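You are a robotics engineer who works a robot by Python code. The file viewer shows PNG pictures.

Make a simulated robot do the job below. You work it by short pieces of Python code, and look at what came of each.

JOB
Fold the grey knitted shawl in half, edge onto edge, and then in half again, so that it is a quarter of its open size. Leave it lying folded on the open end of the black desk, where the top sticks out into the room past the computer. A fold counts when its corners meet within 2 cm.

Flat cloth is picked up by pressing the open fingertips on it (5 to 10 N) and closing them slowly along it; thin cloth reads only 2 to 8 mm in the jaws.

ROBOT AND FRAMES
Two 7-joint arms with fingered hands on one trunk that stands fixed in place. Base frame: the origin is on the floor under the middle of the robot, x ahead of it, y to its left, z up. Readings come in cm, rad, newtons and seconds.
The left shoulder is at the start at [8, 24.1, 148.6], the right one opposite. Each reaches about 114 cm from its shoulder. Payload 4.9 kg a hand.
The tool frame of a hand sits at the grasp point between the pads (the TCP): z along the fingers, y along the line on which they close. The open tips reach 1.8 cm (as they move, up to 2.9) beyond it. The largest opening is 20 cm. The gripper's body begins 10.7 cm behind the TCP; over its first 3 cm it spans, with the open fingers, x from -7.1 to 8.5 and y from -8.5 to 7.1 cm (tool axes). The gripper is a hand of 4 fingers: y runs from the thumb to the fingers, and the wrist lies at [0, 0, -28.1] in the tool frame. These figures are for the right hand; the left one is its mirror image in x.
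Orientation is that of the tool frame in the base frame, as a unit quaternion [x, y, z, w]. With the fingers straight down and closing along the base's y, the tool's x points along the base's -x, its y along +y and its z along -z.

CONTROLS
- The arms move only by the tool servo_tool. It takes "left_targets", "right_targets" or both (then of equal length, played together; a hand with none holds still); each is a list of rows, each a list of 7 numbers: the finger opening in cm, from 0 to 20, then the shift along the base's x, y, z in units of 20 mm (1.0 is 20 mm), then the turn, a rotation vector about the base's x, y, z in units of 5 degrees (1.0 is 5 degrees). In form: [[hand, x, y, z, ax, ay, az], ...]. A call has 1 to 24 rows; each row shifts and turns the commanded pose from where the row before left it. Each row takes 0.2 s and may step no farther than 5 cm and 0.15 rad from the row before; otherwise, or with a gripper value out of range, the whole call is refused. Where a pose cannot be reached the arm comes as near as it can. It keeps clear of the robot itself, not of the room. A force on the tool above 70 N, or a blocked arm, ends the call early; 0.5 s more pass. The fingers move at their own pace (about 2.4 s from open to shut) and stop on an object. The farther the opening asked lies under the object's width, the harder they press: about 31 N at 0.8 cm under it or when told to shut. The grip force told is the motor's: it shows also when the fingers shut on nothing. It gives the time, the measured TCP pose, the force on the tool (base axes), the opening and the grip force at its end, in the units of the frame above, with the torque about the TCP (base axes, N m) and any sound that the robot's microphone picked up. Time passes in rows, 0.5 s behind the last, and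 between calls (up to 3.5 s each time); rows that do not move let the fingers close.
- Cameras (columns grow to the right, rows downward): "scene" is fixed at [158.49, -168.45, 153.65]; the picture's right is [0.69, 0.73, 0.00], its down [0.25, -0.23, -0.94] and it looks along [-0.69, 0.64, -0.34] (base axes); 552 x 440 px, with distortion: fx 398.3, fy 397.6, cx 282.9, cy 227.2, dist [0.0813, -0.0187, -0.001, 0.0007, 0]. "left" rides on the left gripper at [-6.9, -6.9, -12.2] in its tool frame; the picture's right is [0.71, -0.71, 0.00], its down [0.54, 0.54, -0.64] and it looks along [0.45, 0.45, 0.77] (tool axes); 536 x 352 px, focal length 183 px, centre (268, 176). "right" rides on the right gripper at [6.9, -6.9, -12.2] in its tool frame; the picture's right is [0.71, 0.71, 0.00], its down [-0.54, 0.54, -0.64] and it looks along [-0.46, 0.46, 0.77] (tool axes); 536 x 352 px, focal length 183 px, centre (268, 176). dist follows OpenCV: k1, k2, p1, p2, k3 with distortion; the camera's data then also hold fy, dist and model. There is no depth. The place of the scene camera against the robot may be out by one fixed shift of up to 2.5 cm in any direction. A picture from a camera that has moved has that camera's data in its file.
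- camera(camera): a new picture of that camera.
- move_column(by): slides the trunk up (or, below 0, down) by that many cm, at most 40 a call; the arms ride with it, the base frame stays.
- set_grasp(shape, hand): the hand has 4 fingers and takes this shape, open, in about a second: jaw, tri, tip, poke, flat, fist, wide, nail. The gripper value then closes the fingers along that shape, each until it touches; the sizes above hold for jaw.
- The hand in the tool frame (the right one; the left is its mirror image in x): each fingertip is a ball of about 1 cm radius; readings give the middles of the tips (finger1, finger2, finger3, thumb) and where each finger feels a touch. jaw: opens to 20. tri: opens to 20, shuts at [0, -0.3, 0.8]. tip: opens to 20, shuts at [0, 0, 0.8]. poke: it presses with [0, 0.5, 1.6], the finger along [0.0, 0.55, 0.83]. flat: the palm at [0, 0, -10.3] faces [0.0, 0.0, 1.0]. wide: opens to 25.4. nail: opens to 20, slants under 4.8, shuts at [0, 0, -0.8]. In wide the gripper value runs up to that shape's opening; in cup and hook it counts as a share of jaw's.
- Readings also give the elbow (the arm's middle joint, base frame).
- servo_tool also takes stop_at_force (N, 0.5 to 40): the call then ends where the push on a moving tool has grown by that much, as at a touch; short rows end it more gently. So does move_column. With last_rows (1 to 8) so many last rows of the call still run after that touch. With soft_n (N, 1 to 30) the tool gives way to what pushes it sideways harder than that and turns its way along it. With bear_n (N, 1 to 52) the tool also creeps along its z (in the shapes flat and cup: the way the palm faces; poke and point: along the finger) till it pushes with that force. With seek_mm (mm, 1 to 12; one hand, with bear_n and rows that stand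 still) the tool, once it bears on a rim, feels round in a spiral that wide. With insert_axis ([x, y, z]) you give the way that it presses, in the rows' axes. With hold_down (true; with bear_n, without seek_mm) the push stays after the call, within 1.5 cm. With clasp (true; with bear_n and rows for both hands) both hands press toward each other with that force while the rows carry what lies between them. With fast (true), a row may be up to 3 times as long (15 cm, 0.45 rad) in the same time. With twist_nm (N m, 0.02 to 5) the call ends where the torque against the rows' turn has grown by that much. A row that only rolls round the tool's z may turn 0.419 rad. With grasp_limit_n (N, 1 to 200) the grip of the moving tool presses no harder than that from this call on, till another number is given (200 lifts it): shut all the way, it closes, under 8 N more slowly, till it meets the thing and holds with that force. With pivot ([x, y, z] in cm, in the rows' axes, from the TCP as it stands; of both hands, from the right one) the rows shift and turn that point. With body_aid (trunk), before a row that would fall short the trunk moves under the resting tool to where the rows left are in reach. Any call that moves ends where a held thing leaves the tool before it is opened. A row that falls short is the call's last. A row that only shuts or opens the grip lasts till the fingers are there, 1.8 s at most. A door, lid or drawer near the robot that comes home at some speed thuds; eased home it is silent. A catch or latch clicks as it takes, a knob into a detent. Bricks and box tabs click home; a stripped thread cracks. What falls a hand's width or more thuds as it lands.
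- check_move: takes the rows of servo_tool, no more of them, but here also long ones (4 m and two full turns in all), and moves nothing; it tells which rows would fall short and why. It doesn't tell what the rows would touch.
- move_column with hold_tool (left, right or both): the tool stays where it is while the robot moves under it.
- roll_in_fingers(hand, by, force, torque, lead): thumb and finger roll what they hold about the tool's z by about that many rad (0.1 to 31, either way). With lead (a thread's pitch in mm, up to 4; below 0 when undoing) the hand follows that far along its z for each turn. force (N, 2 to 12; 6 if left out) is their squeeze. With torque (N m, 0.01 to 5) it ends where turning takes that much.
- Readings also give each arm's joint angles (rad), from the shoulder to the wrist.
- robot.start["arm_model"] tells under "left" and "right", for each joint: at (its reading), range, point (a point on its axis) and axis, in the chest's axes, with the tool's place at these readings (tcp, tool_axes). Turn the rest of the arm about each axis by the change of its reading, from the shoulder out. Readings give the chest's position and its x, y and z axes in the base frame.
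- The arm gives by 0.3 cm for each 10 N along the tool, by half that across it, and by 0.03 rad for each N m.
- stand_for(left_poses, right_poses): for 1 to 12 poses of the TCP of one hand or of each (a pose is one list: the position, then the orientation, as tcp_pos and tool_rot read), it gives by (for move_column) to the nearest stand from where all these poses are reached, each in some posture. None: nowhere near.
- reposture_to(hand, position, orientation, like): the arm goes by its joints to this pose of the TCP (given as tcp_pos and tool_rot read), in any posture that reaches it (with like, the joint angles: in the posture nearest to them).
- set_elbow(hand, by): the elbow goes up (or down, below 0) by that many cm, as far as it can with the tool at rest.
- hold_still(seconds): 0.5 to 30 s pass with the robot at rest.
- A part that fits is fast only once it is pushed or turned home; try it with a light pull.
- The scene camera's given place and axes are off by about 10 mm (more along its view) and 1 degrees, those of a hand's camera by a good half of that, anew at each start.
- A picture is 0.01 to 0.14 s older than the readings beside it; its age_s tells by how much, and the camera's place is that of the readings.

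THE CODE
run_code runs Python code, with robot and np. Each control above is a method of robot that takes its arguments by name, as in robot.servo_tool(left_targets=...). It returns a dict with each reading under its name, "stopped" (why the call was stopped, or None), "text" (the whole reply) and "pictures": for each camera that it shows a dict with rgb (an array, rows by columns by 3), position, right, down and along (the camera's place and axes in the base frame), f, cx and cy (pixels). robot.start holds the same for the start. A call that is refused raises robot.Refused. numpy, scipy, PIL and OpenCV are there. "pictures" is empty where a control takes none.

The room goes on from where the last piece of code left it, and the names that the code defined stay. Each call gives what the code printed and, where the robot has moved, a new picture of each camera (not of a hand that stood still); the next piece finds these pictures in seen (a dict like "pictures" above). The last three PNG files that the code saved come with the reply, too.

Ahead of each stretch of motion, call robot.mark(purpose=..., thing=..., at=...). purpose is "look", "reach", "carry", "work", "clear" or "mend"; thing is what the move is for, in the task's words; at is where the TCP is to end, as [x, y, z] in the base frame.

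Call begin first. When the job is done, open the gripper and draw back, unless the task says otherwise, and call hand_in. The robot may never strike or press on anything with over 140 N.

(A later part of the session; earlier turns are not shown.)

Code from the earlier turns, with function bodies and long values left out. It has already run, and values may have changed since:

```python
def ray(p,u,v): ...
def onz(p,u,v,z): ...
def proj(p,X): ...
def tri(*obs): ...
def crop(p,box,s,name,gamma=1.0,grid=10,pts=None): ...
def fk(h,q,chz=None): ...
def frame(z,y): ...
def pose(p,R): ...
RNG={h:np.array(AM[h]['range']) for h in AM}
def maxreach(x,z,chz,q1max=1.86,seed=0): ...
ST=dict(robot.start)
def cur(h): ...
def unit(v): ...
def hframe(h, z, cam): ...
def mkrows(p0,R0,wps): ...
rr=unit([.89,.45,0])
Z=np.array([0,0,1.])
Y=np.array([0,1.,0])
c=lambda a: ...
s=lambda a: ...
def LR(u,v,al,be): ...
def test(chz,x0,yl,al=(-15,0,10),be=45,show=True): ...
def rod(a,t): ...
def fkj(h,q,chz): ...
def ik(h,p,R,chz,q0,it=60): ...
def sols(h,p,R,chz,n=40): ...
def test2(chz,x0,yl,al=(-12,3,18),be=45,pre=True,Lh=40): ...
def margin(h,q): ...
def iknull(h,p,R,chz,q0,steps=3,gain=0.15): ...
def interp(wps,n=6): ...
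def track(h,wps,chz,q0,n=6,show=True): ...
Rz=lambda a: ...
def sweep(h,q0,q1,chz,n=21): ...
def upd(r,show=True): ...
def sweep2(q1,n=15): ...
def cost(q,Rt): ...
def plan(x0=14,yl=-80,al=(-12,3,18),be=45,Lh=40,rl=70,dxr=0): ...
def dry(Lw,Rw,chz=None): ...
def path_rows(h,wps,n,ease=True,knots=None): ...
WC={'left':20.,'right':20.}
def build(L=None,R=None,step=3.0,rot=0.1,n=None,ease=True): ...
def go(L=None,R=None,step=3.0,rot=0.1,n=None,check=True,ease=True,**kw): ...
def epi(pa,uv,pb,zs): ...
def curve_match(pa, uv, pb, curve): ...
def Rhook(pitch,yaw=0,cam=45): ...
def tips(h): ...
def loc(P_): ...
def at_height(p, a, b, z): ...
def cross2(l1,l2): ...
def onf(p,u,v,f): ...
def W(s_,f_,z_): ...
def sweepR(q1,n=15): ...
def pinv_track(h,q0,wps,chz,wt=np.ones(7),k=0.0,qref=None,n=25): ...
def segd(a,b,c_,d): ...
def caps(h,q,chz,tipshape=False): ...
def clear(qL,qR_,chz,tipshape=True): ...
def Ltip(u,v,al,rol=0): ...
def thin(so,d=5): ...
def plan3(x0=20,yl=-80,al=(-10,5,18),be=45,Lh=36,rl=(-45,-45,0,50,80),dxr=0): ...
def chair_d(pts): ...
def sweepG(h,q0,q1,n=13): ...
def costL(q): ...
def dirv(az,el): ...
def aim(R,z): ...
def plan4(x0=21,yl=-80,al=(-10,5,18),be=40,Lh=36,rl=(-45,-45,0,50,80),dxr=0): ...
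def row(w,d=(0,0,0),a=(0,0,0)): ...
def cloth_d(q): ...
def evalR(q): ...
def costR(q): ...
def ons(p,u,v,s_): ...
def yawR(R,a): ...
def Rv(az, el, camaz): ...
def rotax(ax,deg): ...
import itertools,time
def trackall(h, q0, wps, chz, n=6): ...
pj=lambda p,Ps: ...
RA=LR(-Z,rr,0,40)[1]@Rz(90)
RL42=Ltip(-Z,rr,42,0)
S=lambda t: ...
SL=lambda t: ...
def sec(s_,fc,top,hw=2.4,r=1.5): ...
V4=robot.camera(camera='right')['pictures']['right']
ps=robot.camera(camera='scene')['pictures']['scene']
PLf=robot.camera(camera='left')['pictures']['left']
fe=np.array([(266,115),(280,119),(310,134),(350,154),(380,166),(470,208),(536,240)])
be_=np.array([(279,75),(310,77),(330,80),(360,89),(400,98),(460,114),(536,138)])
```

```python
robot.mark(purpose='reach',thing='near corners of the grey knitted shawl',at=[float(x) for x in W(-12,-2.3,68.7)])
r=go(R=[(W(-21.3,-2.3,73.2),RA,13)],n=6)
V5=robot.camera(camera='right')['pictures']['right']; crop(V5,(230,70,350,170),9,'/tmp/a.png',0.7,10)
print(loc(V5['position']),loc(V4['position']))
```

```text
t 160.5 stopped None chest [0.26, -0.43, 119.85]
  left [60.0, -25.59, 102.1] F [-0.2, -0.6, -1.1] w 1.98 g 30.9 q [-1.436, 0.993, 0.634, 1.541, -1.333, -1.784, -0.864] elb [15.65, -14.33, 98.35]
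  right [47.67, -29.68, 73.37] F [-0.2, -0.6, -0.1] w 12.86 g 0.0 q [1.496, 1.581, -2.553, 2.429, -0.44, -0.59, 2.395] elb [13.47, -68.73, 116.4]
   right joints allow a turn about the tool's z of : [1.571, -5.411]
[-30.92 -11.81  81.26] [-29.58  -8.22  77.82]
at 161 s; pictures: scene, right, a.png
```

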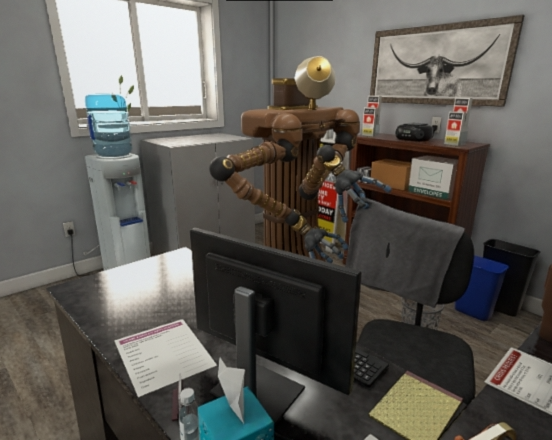

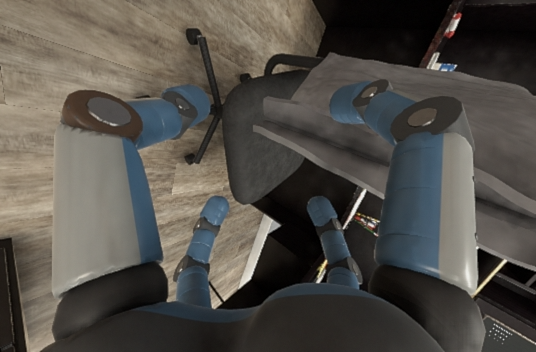

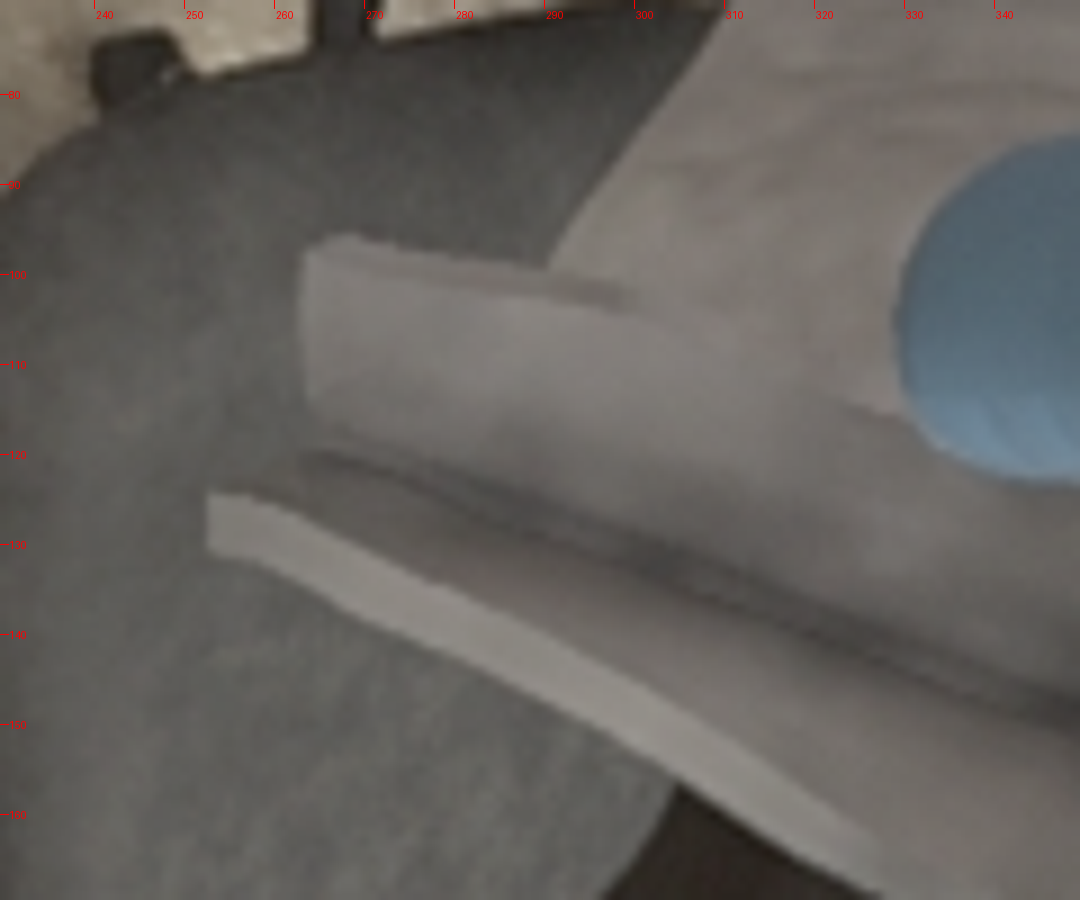

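```python
for nm,a_,b_ in (('A1 in',(265.5,111.5),(252.5,124.3)),('A1 out',(266.2,119.3),(252.6,130.8)),('A2 in',(276.8,76.8),(263.3,98)),('A2 out',(281.8,72.3),(268.3,95.5)),('back bottom',(278,98),(263.7,114))):
    x,e=tri((V4,*a_),(V5,*b_)); print(nm,loc(x).round(2),np.round(e,2))
crop(V5,(260,30,536,260),4,'/tmp/a.png',0.7,20)
```

```text
A1 in [-10.55   1.19  61.26] [0.26 0.26]
A1 out [-11.77   1.57  62.41] [0.29 0.29]
A2 in [-7.98 -2.55 61.28] [0.05 0.05]
A2 out [-7.73 -3.07 62.  ] [0.05 0.05]
back bottom [-8.54 -0.18 61.91] [0.17 0.17]
at 161 s; pictures: a.png
```

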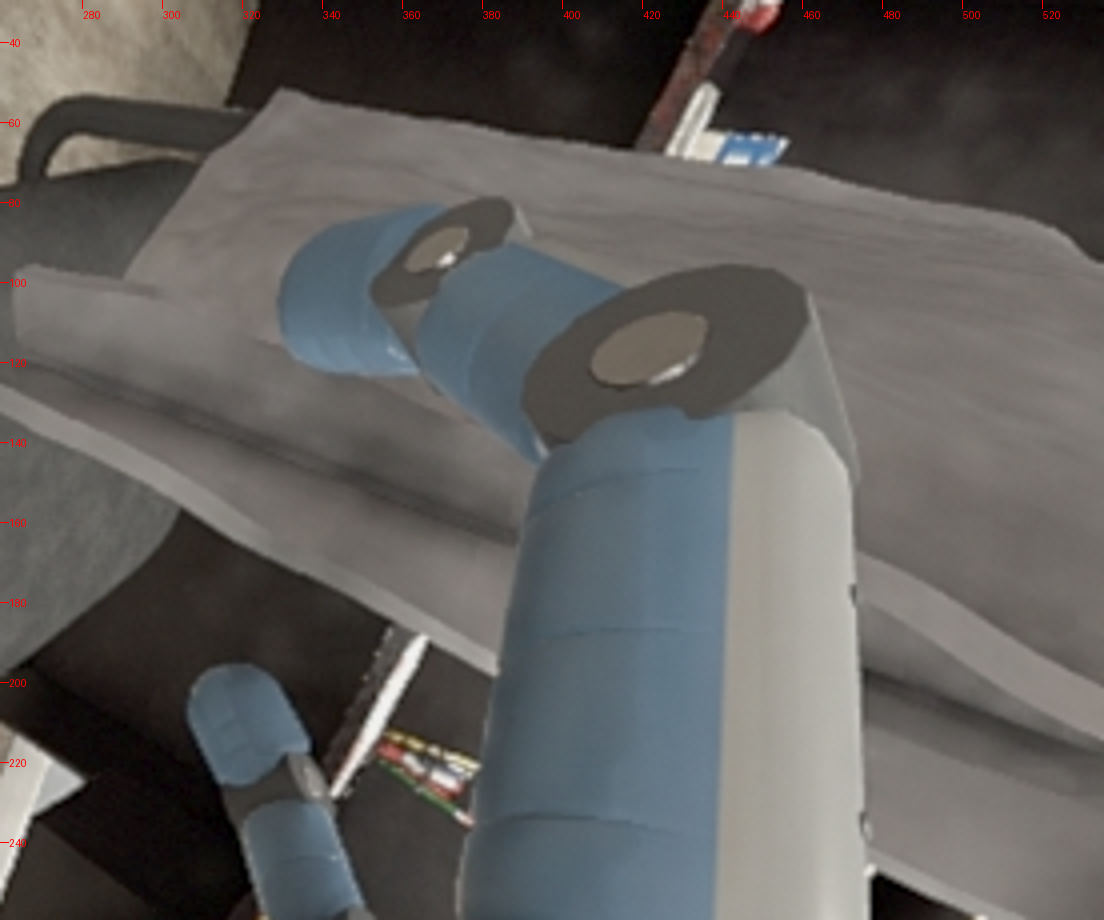

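```python
robot.mark(purpose='reach',thing='near corners of the grey knitted shawl',at=[float(x) for x in W(-10,-1.7,63)])
r=go(L=[(W(-9.2,-0.5,96),RL42,0)],R=[(W(-21.5,-1.7,66.5),RA,13.5)],n=9)
```

```text
t 163.5 stopped None chest [0.41, -0.49, 120.15]
  left [59.26, -25.88, 95.94] F [0.9, 0.2, -0.5] w 1.98 g 30.9 q [-1.461, 0.902, 0.661, 1.546, -1.274, -1.754, -0.787] elb [14.35, -12.36, 94.94]
  right [47.7, -30.12, 66.35] F [0.8, -0.1, -0.6] w 13.24 g 0.0 q [1.602, 1.386, -2.564, 2.278, -0.387, -0.49, 2.176] elb [8.73, -67.61, 108.31]
   left joints allow a turn about the tool's z of : [2.269, -3.665]
   right joints allow a turn about the tool's z of : [1.571, -5.061]
at 164 s; pictures: scene, right, left
```

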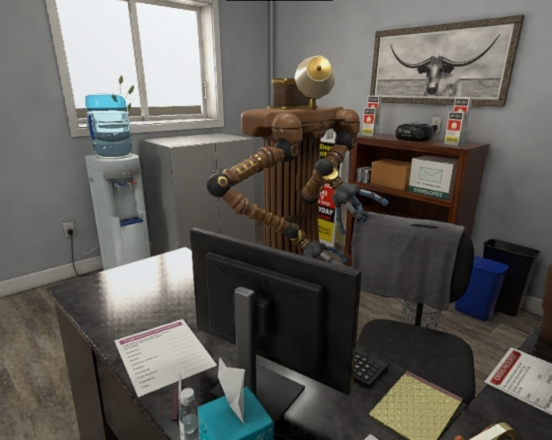

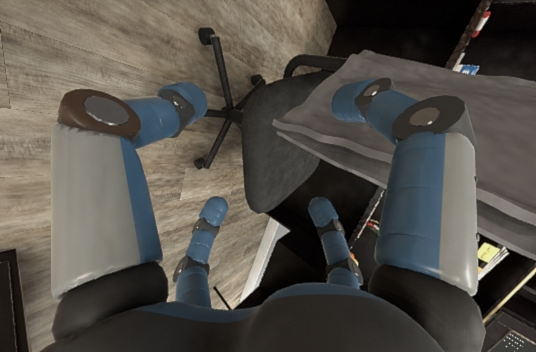

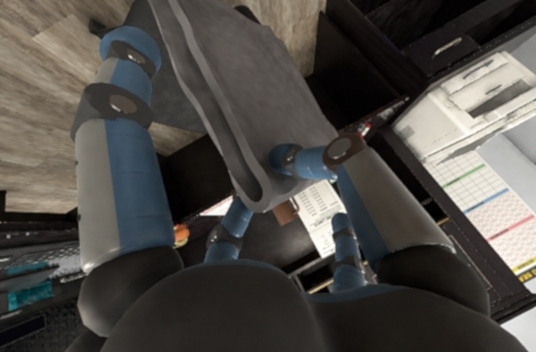

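```python
V6=robot.camera(camera='right')['pictures']['right']; crop(V6,(220,40,420,220),5,'/tmp/a.png',0.7,10)
ps=robot.camera(camera='scene')['pictures']['scene']; crop(ps,(320,160,500,340),5,'/tmp/c.png',0.7,10)
```

```text
at 164 s; pictures: a.png, c.png
```

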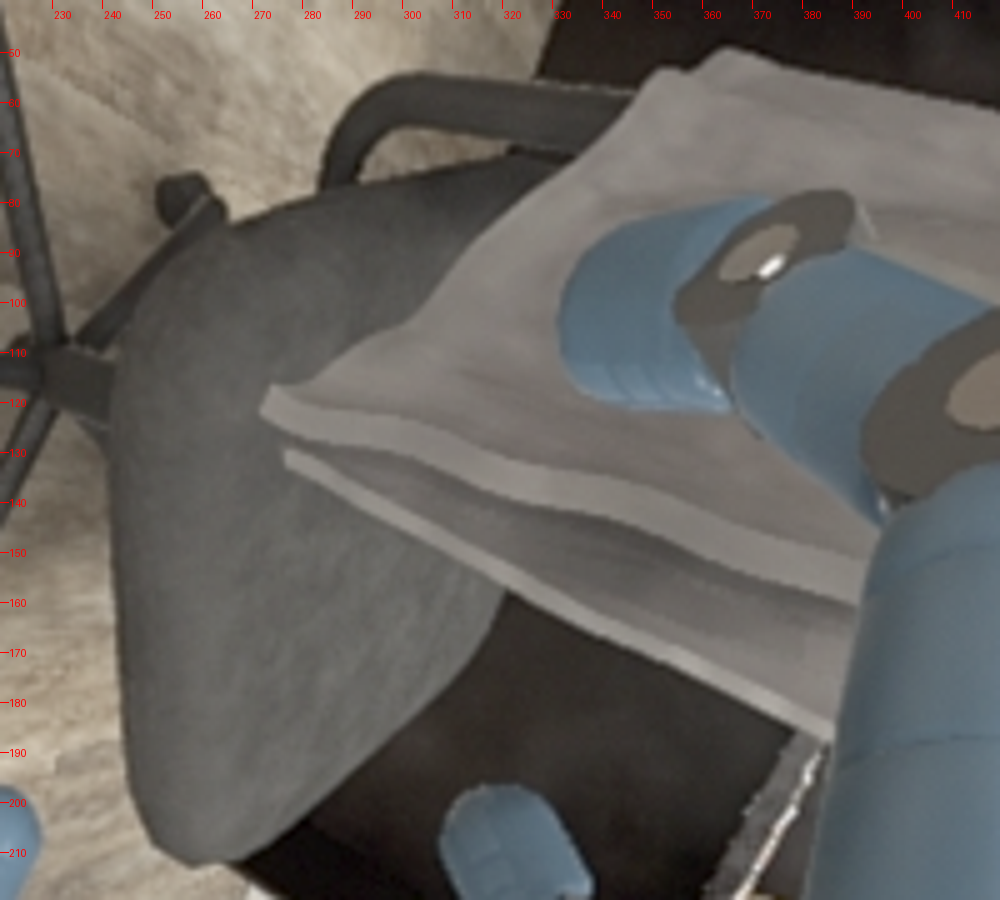

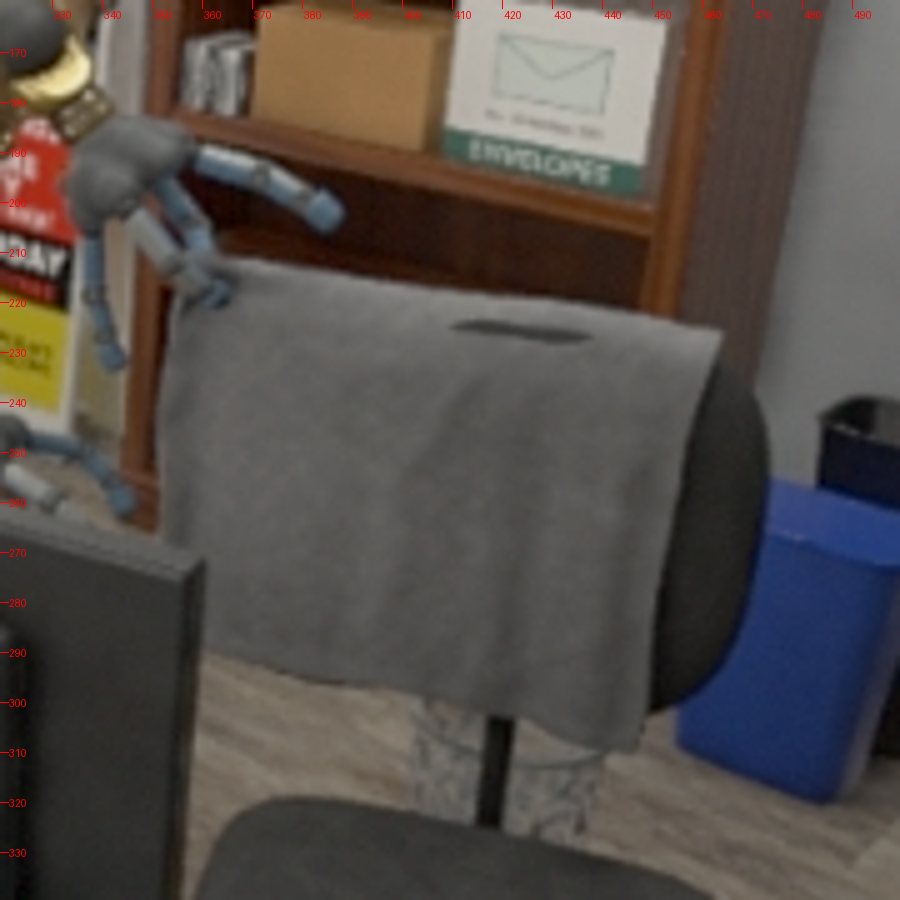

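```python
for uv in [(351.5,266),(351.5,250),(352.5,232)]: print(loc(onf(ps,uv[0]+1,uv[1]+1.8,1.5)).round(1))
for nm,uv in (('A2',(272.7,119.3)),('A1',(276.5,131))):
    print(nm,[loc(ons(V6,*uv,s_)).round(1) for s_ in (-14,-13,-12,-11,-10)])
fe=np.array([(276.5,131),(300,144),(320,155),(355,171),(386,186),(476,225),(536,255)]); be_=np.array([(272.7,119.3),(300,126),(320,135),(350,143),(390,156),(476,196),(536,222)])
for uv in [(351.5,266),(351.5,258),(351.5,250)]:
    X_,e,q=curve_match(ps,(uv[0]+1,uv[1]+1.8),V6,fe); X2,e2,q2=curve_match(ps,(uv[0]+1,uv[1]+1.8),V6,be_); print('front',loc(X_).round(1),'back',loc(X2).round(1))
for uv in [(361,290),(375,294),(395,297)]: print('bottom',[loc(onf(ps,uv[0]+1,uv[1]+1.8,f)).round(1) for f in (1,3)])
print([loc(t).round(1) for t in tips('right')])
```

```text
[-12.2   1.5  72.5]
[-12.7   1.5  80.6]
[-12.7   1.5  89.5]
A2 [array([-14. ,  -2.4,  60.7]), array([-13. ,  -1.8,  59.9]), array([-12. ,  -1.3,  59.1]), array([-11. ,  -0.8,  58.3]), array([-10. ,  -0.2,  57.5])]
A1 [array([-14. ,  -1. ,  61.3]), array([-13. ,  -0.4,  60.6]), array([-12. ,   0.2,  59.8]), array([-11. ,   0.8,  59.1]), array([-10. ,   1.4,  58.3])]
front [-12.2   1.5  72.6] back [-12.8  -2.   70.8]
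front [-12.4   1.7  76.8] back [-13.   -1.9  75.1]
front [-12.7   1.5  80.6] back [-13.2  -1.5  79.2]
bottom [array([-7.1,  1. , 60.6]), array([-6.9,  3. , 61.7])]
bottom [array([-0.6,  1. , 59.8]), array([-0.4,  3. , 60.9])]
bottom [array([ 8.3,  1. , 60. ]), array([ 8.4,  3. , 61.1])]
[array([-17.5,  -7.2,  69.9]), array([-17.4,   3.7,  70. ]), array([-24.3,   3.6,  61.7]), array([-24.4,  -7.2,  61.7])]
at 164 s; pictures: none, as the robot has not moved
```

```python
RG=LR(-Z,rr,0,37)[1]@Rz(90)
robot.mark(purpose='reach',thing='near corners of the grey knitted shawl',at=[float(x) for x in W(-8.7,-0.2,63.3)])
r=go(R=[(W(-17.5,-0.4,65.5),RA,13),(W(-8.7,-0.2,63.3),RG,11.5)],n=12)
V7=robot.camera(camera='right')['pictures']['right']; crop(V7,(160,40,420,260),4,'/tmp/a.png',0.7,10); print(loc(cur('right')[0]))
```

```text
t 167.1 stopped None chest [0.33, -0.38, 120.16]
  left [59.25, -25.86, 95.93] F [0.8, -0.1, -1.3] w 1.98 g 30.4 q [-1.463, 0.901, 0.661, 1.548, -1.274, -1.756, -0.787] elb [14.35, -12.36, 94.94]
  right [59.99, -25.72, 63.36] F [0.3, 0.4, -0.1] w 11.52 g 0.1 q [1.368, 1.239, -2.402, 2.046, -0.295, -0.496, 2.196] elb [19.11, -63.9, 102.65]
   right joints allow a turn about the tool's z of : [2.094, -5.76]
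[-8.56 -0.16 63.36]
at 167 s; pictures: scene, right, a.png
```

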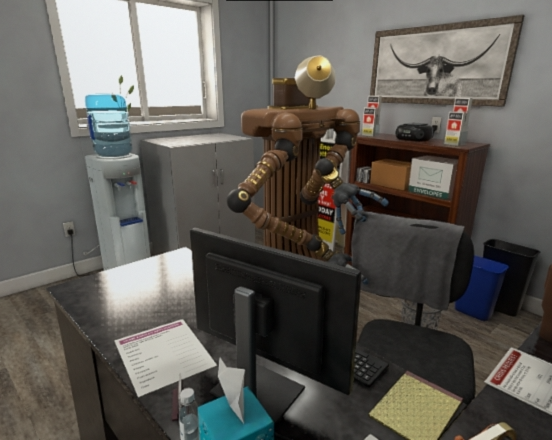

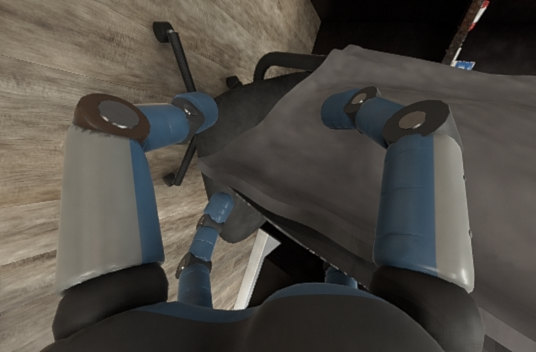

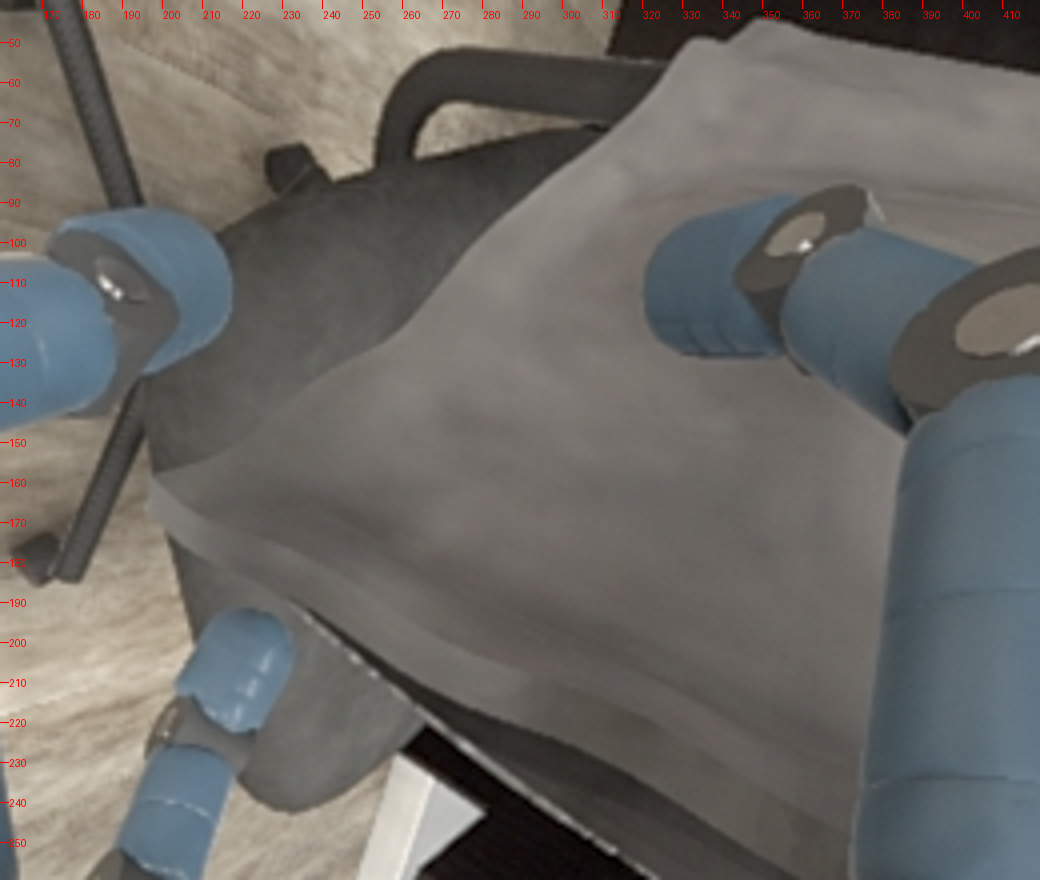

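```python
x,e=tri((V6,272.7,119.3),(V7,196.8,162.5)); print('A2',loc(x).round(2),np.round(e,2))
for uv in [(233,190),(265,220),(320,258)]:
    X_,e,q=curve_match(V7,uv,V6,fe); print('front',loc(X_).round(1),round(e,2))
for uv in [(230,184),(270,208),(320,228)]:
    X_,e,q=curve_match(V7,uv,V6,be_); print('back',loc(X_).round(1),round(e,2))
x,e=tri((V6,303,103.5),(V7,258,124)); print('bottom kink',loc(x).round(2),np.round(e,2))
print(pj(V7,[ons(V6,276.5,131,s_) for s_ in (-13,-12,-11,-10)]).round(0))
```

```text
A2 [-12.69  -1.71  59.6 ] [0.05 0.05]
front [-11.4   0.9  61.7] 0.02
front [-12.2   0.9  65.8] 0.03
front [-12.2   1.3  70.1] 0.04
back [-13.2  -2.2  63.8] 0.01
back [-13.   -1.9  66.7] 0.05
back [-12.5  -1.8  69.6] 0.0
bottom kink [-5.01 -1.91 59.42] [0.16 0.16]
[[206. 183.]
 [211. 178.]
 [216. 175.]
 [220. 171.]]
at 167 s; pictures: none, as the robot has not moved
```

```python
r=go(L=[(W(-9.3,1.5,96.2),RL42,0)],R=[(W(-8.9,0.9,63.5),RG,10.5)],n=5)
robot.camera(camera='scene')
V8=robot.camera(camera='right')['pictures']['right']; crop(V8,(160,40,420,260),4,'/tmp/a.png',0.7,10); print(loc(cur('right')[0]))
```

```text
t 169.0 stopped None chest [0.31, -0.39, 120.16]
  left [60.16, -27.35, 96.22] F [0.7, -0.4, 0.0] w 1.98 g 31.1 q [-1.445, 0.925, 0.648, 1.484, -1.279, -1.74, -0.75] elb [15.35, -13.14, 95.99]
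  right [59.89, -26.85, 63.36] F [0.8, 0.1, -1.5] w 10.55 g 0.0 q [1.384, 1.248, -2.402, 2.042, -0.295, -0.471, 2.194] elb [18.43, -64.34, 103.14]
   left joints allow a turn about the tool's z of : [2.269, -3.665]
   right joints allow a turn about the tool's z of : [2.094, -5.76]
[-9.16  0.8  63.36]
at 170 s; pictures: scene, right, left, a.png
```

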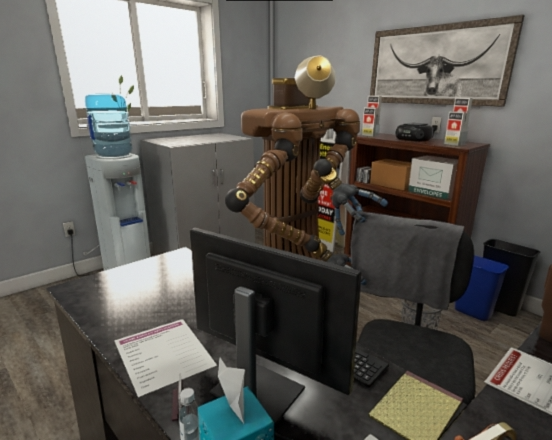

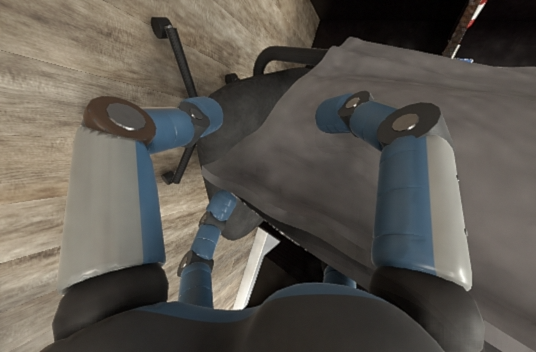

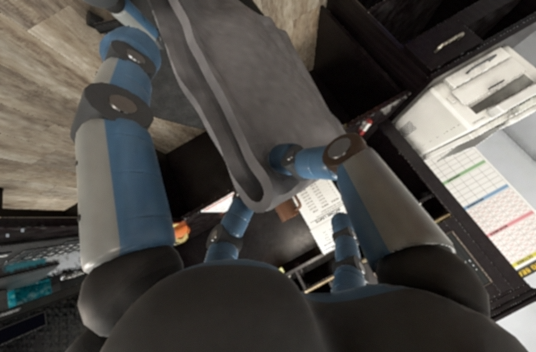

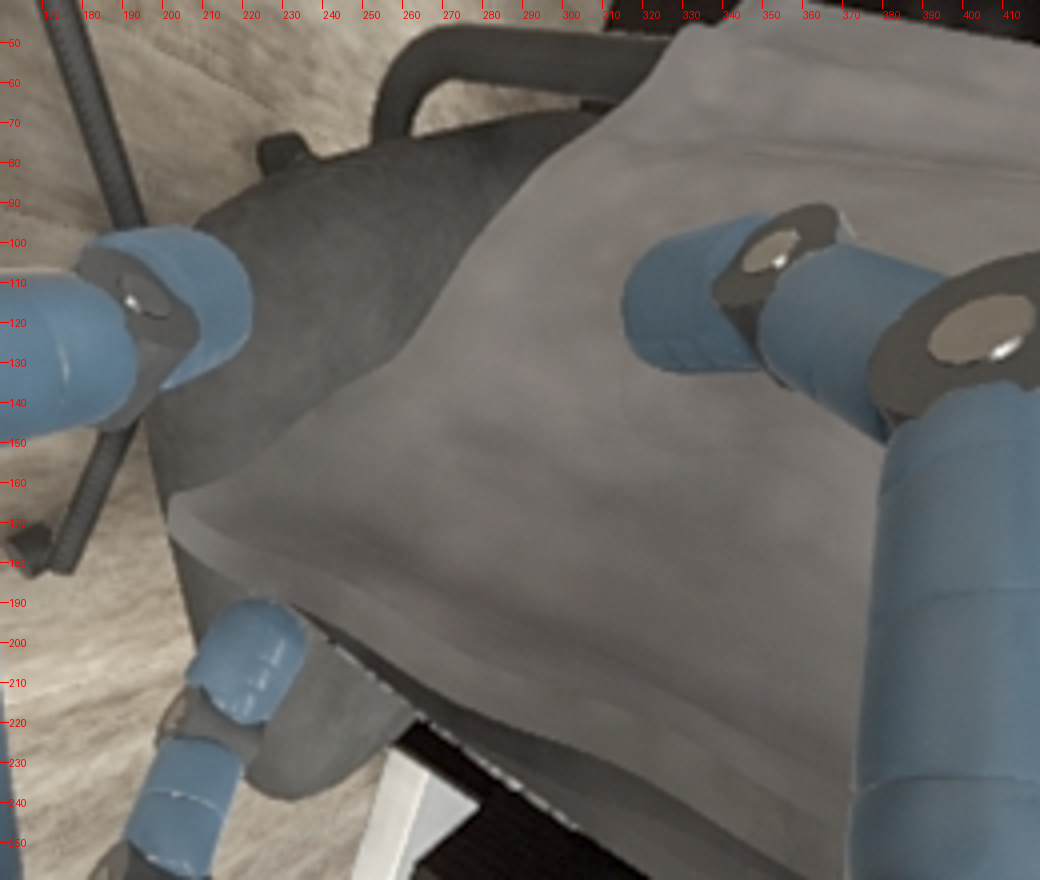

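```python
print(loc(onz(V8,201.3,168,59.85)).round(2))
robot.mark(purpose='reach',thing='near corners of the grey knitted shawl',at=[float(x) for x in cur('right')[0]])
r=robot.servo_tool(right_targets=[row(w) for w in (9,7.5,6,4.8,3.8,2.8,1.8,0.8,0,0)],grasp_limit_n=200); WC['right']=0; upd(r); print(ST['right_fingertips'])
V9=robot.camera(camera='right')['pictures']['right']; crop(V9,(160,80,380,260),5,'/tmp/a.png',0.7,10)
```

```text
[-12.97  -0.16  59.85]
t 174.2 stopped None chest [0.31, -0.39, 120.16]
  left [60.16, -27.35, 96.18] F [0.2, 0.6, -0.7] w 1.98 g 31.1 q [-1.445, 0.925, 0.649, 1.484, -1.279, -1.738, -0.75] elb [15.35, -13.14, 95.99]
  right [60.02, -26.88, 63.63] F [0.8, 0.0, 1.5] w 2.67 g 31.3 q [1.393, 1.243, -2.4, 2.039, -0.304, -0.466, 2.192] elb [18.18, -64.29, 102.53]
   left_mean force : [0.33, 0.2, -0.79]
   right_mean force : [0.15, -0.08, 0.2]
   right joints allow a turn about the tool's z of : [2.094, -5.76]
[[1.07, -0.4, 0.07], [-0.44, 0.99, 0.18], [-1.28, 0.38, 0.23], [-0.03, -1.38, 0.26]]
at 174 s; pictures: scene, right, a.png
```

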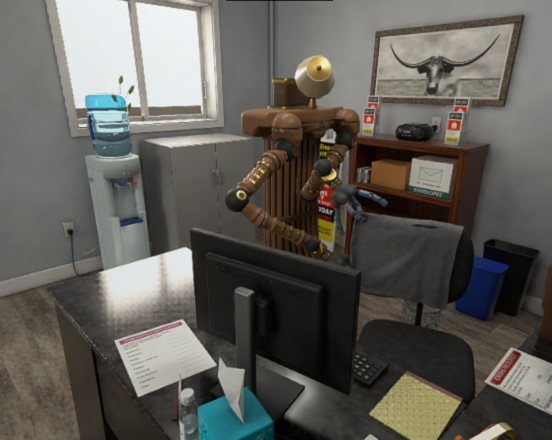

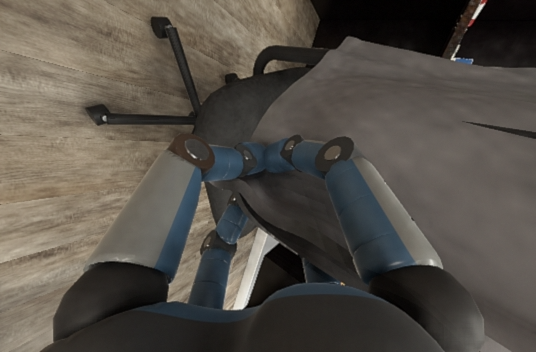

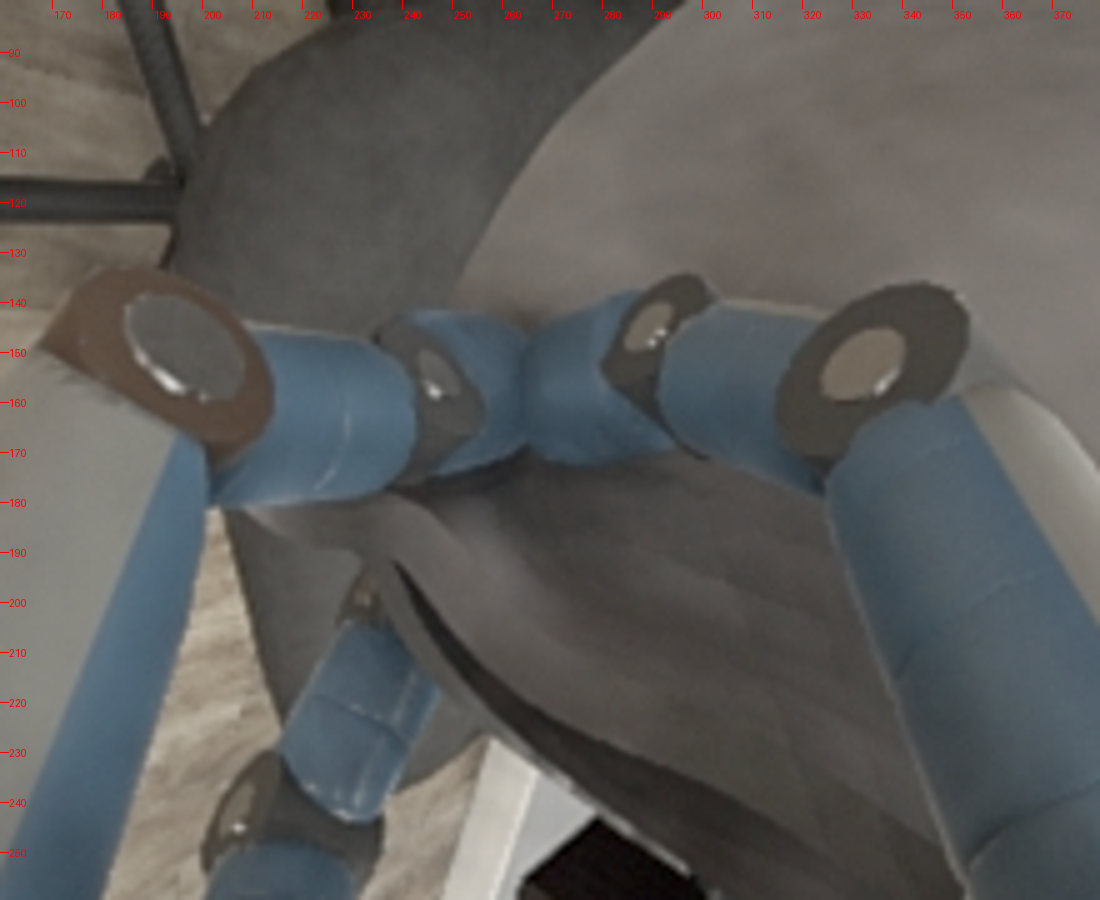

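```python
ps=robot.camera(camera='scene')['pictures']['scene']; crop(ps,(40,40,400,440),3,'/tmp/c.png',0.7,20)
for u in (264,322):
    o,d=ray(ps,u+1,230); t=(0-o[1])/d[1]; print(u,(o+t*d).round(1))
for uv in [(187,247.5),(48,288)]: print(onz(ps,uv[0]+1,uv[1]+1.8,75.5).round(1))
```

```text
264 [-38.8   0.   58.3]
322 [13.9  0.  72.4]
[ -8.3 -76.7  75.5]
[  -9.6 -137.5   75.5]
at 175 s; pictures: c.png
```

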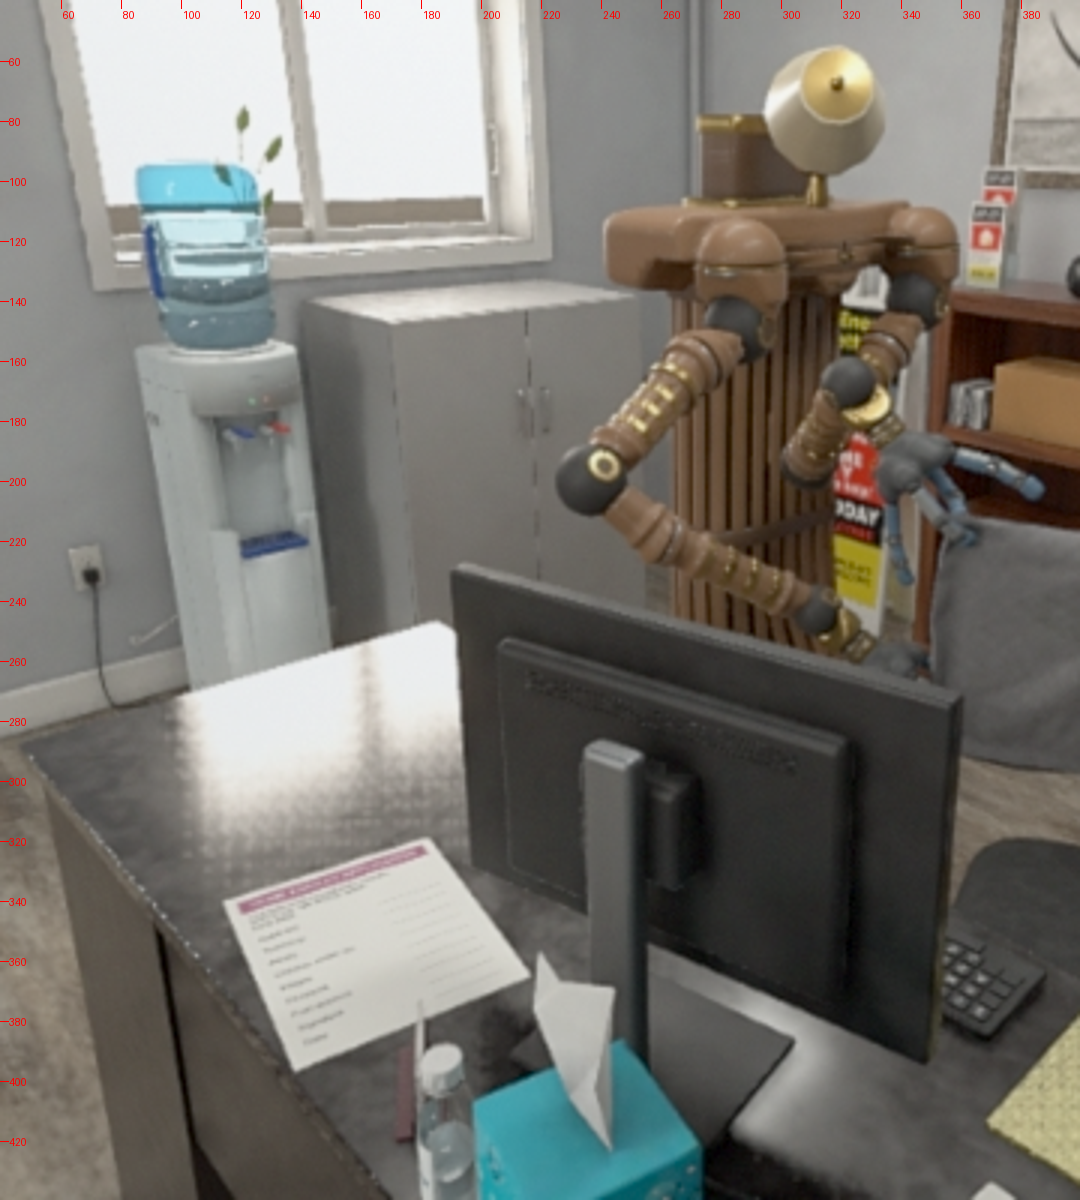

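```python
for uv in [(114,339.5),(182,318.7),(216,364),(138,396)]: print('paper',onz(ps,uv[0]+1,uv[1]+1.8,75.5).round(1))
print('desk',[onz(ps,uv[0]+1,uv[1]+1.8,75.5).round(1) for uv in [(186,247),(191,250),(46,288),(95,348),(140,405)]])
from scipy.optimize import minimize
def seg2(a,b,c_,d):
    u=b-a;v=d-c_;w=a-c_;A=u@u+1e-9;B=u@v;C=v@v+1e-9;D=u@w;E=v@w;den=A*C-B*B
    s_=np.clip((B*E-C*D)/den,0,1) if den>1e-9 else 0.
    t=np.clip((B*s_+E)/C,0,1); s_=np.clip((B*t-D)/A,0,1)
    return np.linalg.norm(w+s_*u-t*v)
def caps2(h,q,chz):
    C=caps(h,q,chz,h=='left'); sg=1 if h=='left' else -1
    C.append(('sho',np.array([7.5,sg*24,chz]),np.array([7.5,sg*24,chz+14]),7))
    return C
def clrs(qL,qR,chz):
    A=caps2('left',qL,chz);B=caps2('right',qR,chz)
    return [(seg2(a[1],a[2],b[1],b[2])-a[3]-b[3],a[0],b[0]) for a in A[:-1] for b in B]
def clr2(qL,qR,chz): 
    m=min(clrs(qL,qR,chz)); return (round(float(m[0]),1),m[1],m[2])
def Lori(al,yaw,rol): return rotax(Z,yaw)@Ltip(-Y,-Z,al,rol)
def Rori(be,yaw,til): return rotax(Z,yaw)@rotax(Y,-til)@LR(-Y,-Z,0,be)[1]@Rz(90)
print(Rori(40,0,20)[:,2],Lori(0,10,80).round(2))
def swiv(h,p,R,chz,q0,n=30,st=0.06):
    # configurations along the self-motion through the solution nearest q0
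    q,e,pts=ik(h,p,R,chz,q0,100)
    if e>0.1: return []
    out=[q]; lo,hi=RNG[h].T
    for sg in (1,-1):
        qq=q.copy(); nv0=None
        for k in range(n):
            J=fkj(h,qq,chz)[3]; nv=np.linalg.svd(J)[2][-1]
            if nv0 is None: nv=nv*sg*np.sign(nv[2])
            elif nv@nv0<0: nv=-nv
            nv0=nv; q2=qq+nv*st*2
            if (q2<lo).any() or (q2>hi).any(): break
            qq,e,_=ik(h,p,R,chz,q2,5)
            if e>0.1: break
            out=out+[qq] if sg>0 else [qq]+out
    return out
qLref=np.array([-1.6,1.0,0.7,0.9,0.5,-0.6,0.3]); qRref=np.array([1.7,1.4,-1.0,1.2,0.5,-1.4,-1.6])
def best(pl,Rl,pr,Rr,ch,show=True):
    A=swiv('left',np.array(pl,float),Rl,ch,qLref)[::2]; B=swiv('right',np.array(pr,float),Rr,ch,qRref)[::2]
    if not A or not B: 
        if show: print('   no ik',len(A),len(B))
        return None
    o=max(((clr2(a,b,ch),i,j) for i,a in enumerate(A) for j,b in enumerate(B)),key=lambda t:t[0][0])
    a,b=A[o[1]],B[o[2]]
    if show: print('  ',o[0],'L',a.round(2),fkj('left',a,ch)[2][3].round(0),'R',b.round(2),fkj('right',b,ch)[2][3].round(0))
    return o[0],a,b
t0=time.time()
for ch in (112,120,128):
    print('chest',ch)
    for nm,x,z,al,rol in (('K0',17,117.5,0,0),('K2',39,96,10,0),('K5',21,80,18,80)):
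        print(nm,end=''); best([x,-81.5,z],Lori(al,0,rol),[x,-113.5,z],Rori(40,0,0),ch)
print(time.time()-t0)
```

```text
paper [  42.1 -132.6   75.5]
paper [  46.6 -111.1   75.5]
paper [  74.6 -116.    75.5]
paper [  70.8 -137.7   75.5]
desk [array([ -9.2, -76.7,  75.5]), array([ -4.2, -76.9,  75.5]), array([ -10.1, -138.1,   75.5]), array([  42.4, -138.4,   75.5]), array([  74.1, -138.6,   75.5])]
[ 0.26 -0.64 -0.72] [[ 0.97  0.17  0.17]
 [ 0.17  0.03 -0.98]
 [-0.17  0.98  0.  ]]
chest 112
K0   (2.6, 'palm', 'fore') L [-0.94  1.61 -1.5   1.07  0.17 -0.45  2.95] [ 31. -15. 114.] R [ 1.86  1.56 -0.8   1.15  0.74 -1.67 -1.82] [ -2. -68. 114.]
K2   (6.4, 'sp2', 'fore') L [-0.9   1.45 -1.62  0.6   2.46 -0.08  0.64] [ 32. -13. 106.] R [ 1.44  2.09 -2.56  1.08  1.9  -0.7  -1.22] [ 16. -64. 131.]
K5   (7.7, 'palm', 'fore') L [-1.31  0.95 -0.27  0.73  0.41 -0.41 -0.02] [ 17. -14.  89.] R [ 0.76  1.34  1.5   1.31 -0.96 -0.98 -2.96] [ 37. -57. 102.]
chest 120
K0   (2.7, 'palm', 'fore') L [-0.94  1.45 -1.42  1.08 -0.02 -0.44  2.97] [ 31. -14. 115.] R [ 1.86  1.38 -0.75  1.26  0.61 -1.67 -1.83] [ -2. -68. 115.]
K2   (7.0, 'sp2', 'fore') L [-1.01  1.31 -1.38  0.38  2.84 -0.18 -0.01] [ 28. -15. 109.] R [ 1.45  1.98 -2.54  1.09  1.72 -0.66 -1.09] [ 15. -66. 135.]
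K5   (10.0, 'palm', 'fore') L [-1.27  1.04 -0.7   0.42  0.86 -0.12 -0.1 ] [ 17. -15. 100.] R [ 0.78  1.28  1.59  1.24 -0.91 -0.86 -2.98] [ 36. -57. 107.]
chest 128
K0   (2.3, 'sp2', 'fore') L [-0.97  1.27 -1.3   1.04 -0.21 -0.39  2.94] [ 29. -14. 116.] R [ 0.81  1.65  1.42  1.33 -1.22 -1.15 -2.99] [ 36. -59. 132.]
K2   no ik 0 25
K5   no ik 0 15
7.0958147048950195
at 175 s; pictures: none, as the robot has not moved
```

```python
pL,RL=cur('left'); pR,RR=cur('right'); qL0=np.array(ST['left_joint angles']); qR0=np.array(ST['right_joint angles']); chz=ST['chest position'][2]
Lh=32.2
def carry(xB=20,yl=-82,be=37,zc=125,al0=0,rl0=-30):
    Lw=[];Rw=[]
    def add(pl,u,v,al,be,zl=None,rol=0):
        Rl=Ltip(u,v,al,rol)
        if zl is not None: Rl=aim(Rl,zl)
        Lw.append((np.array(pl,float),Rl,0)); Rw.append((np.array(pl)+unit(u)*Lh,LR(u,v,al,be)[1]@Rz(90),0))
    add([57,-31,107],[-.25,-.35,-.9],rr,35,37,dirv(10,42))
    add([52,-38,118],[-.35,-.72,-.6],[.6,.3,-.5],25,37,dirv(-20,35))
    add([46,-47,zc],[-.33,-.94,-.08],[.3,.1,-.9],10,be,dirv(-52,20),rl0*0.4)
    add([33,-65,zc],[-.17,-1,0],-Z,al0,be,dirv(-78,al0+6),rl0*0.8)
    add([xB-1,yl,zc],-Y,-Z,al0,be,None,rl0)
    return Lw,Rw
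def fold(xB=20,yl=-82,be=37,al0=0,rl0=-30,zD=75.5,til=(0,0,0,10,20,20),rl=(0,25,55,80),al=(5,10,12,15,18)):
    K=[(-1,42),(6,36),(21.5,20.5),(15,18.5),(8.5,13),(4,4.7)]
    als=(al0,)+tuple(al); rls=(rl0,rl0*0.7)+tuple(rl)
    Lw=[(np.array([xB+x,yl,zD+z]),Lori(a,0,r_),0) for (x,z),a,r_ in zip(K,als,rls)]
    Rw=[(np.array([xB+x,yl-Lh,zD+z]),Rori(be,0,t),0) for (x,z),t in zip(K,til)]
    return Lw,Rw
def up(ws,d): return [(p+Z*d,R,w) for p,R,w in ws]
def show(Lw,Rw,qL=None,qR=None,ch=None):
    ch=ch or chz
    A=pinv_track('left',qL0 if qL is None else qL,[(w[0],w[1]) for w in Lw],ch); B=pinv_track('right',qR0 if qR is None else qR,[(w[0],w[1]) for w in Rw],ch)
    for x,y in zip(A,B): print(x[0].round(2),x[1].round(0),round(x[2],1),'|',y[0].round(2),y[1].round(0),round(y[2],1),clr2(x[0],y[0],ch))
    return A,B
Lc,Rc=carry(); Lf,Rf=fold()
A,B=show(Lc+up(Lf,7.5)[1:],Rc+up(Rf,7.5)[1:])
def dry2(Lw,Rw):
    r=robot.check_move(left_targets=mkrows(*cur('left'),Lw),right_targets=mkrows(*cur('right'),Rw))
    return '\n'.join(l for l in r['text'].split('\n') if 'fingertips' not in l)
print(dry2(Lc+up(Lf,7.5)[1:],Rc+up(Rf,7.5)[1:]))
```

```text
[-1.51  0.98  0.58  1.62 -1.27 -1.69 -0.68] [ 13. -15.  98.] 0.0 | [ 1.35  1.97 -2.48  2.44  0.12 -0.59  2.17] [ 20. -65. 134.] 0.0 (2.1, 'sp2', 'palm')
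[-1.64  1.08  0.62  1.79 -1.07 -1.55 -0.22] [  7. -17. 102.] 0.0 | [ 1.86  2.16 -1.78  2.37  1.44 -0.95  0.6 ] [  1. -61. 144.] 3.1 (-1.1, 'fore', 'sho')
[-1.87  1.25  0.92  1.91 -0.66 -1.28  0.6 ] [ -1. -18. 108.] 0.0 | [ 1.86  2.16 -1.47  1.9   1.61 -1.66 -0.25] [  1. -61. 146.] 5.3 (-7.3, 'fore', 'sho')
[-1.86  1.18  0.92  1.63 -0.12 -1.07  1.2 ] [ -1. -17. 105.] 0.0 | [ 1.86  1.75 -1.13  1.48  1.07 -1.89 -1.17] [ -1. -67. 130.] 2.3 (-5.2, 'fore', 'sho')
[-1.81  1.31  0.88  1.03  0.08 -0.68  1.19] [  1. -19. 111.] 0.0 | [ 1.84  1.63 -0.91  1.03  0.86 -1.63 -1.79] [ -0. -68. 126.] 0.0 (-5.3, 'fore', 'up')
[-1.68  1.27  0.83  0.96  0.13 -0.74  1.04] [  6. -20. 109.] 0.0 | [ 1.76  1.56 -0.97  1.07  0.8  -1.59 -1.69] [  3. -69. 122.] 0.0 (-2.6, 'fore', 'sho')
[-1.29  1.3   0.74  0.36  0.52 -0.56  0.3 ] [ 23. -17. 111.] 0.0 | [ 1.53  1.43 -1.09  0.92  0.67 -1.42 -1.52] [ 13. -69. 116.] 0.0 (5.0, 'sp2', 'fore')
[-1.42  1.15  0.61  0.66  0.42 -0.61  0.14] [ 17. -17. 105.] 0.0 | [ 1.73  1.31 -1.02  1.14  0.72 -1.37 -1.5 ] [  5. -68. 111.] 0.0 (2.8, 'sp2', 'fore')
[-1.47  1.04  0.44  0.73  0.38 -0.57 -0.18] [ 14. -16. 101.] 0.0 | [ 1.86  1.12 -0.91  1.26  0.72 -1.27 -1.58] [ -1. -65. 103.] 0.0 (2.1, 'sp2', 'fore')
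[-1.46  0.99  0.27  0.63  0.42 -0.44 -0.52] [ 14. -15.  99.] 0.0 | [ 1.87  0.95 -0.77  1.25  0.6  -1.23 -1.74] [ -0. -61.  96.] 0.0 (5.8, 'sp2', 'fore')
left hand would fall short: row 4 (row 4: the arm would meet the other arm; short by 13.0 cm and 0.489 rad; no clear posture reaches the last pose from here; with body_aid the robot looks for a place from which the rows are in reach)
right hand would fall short: row 2, 3, 4, 5, 6, 7 (row 2: joint 1, 2 at its end (1 is at the shoulder); short by 8.6 cm and 0.157 rad; another posture of the arm reaches the last pose; with body_aid the robot looks for a place from which the rows are in reach)
at 175 s; pictures: scene
```

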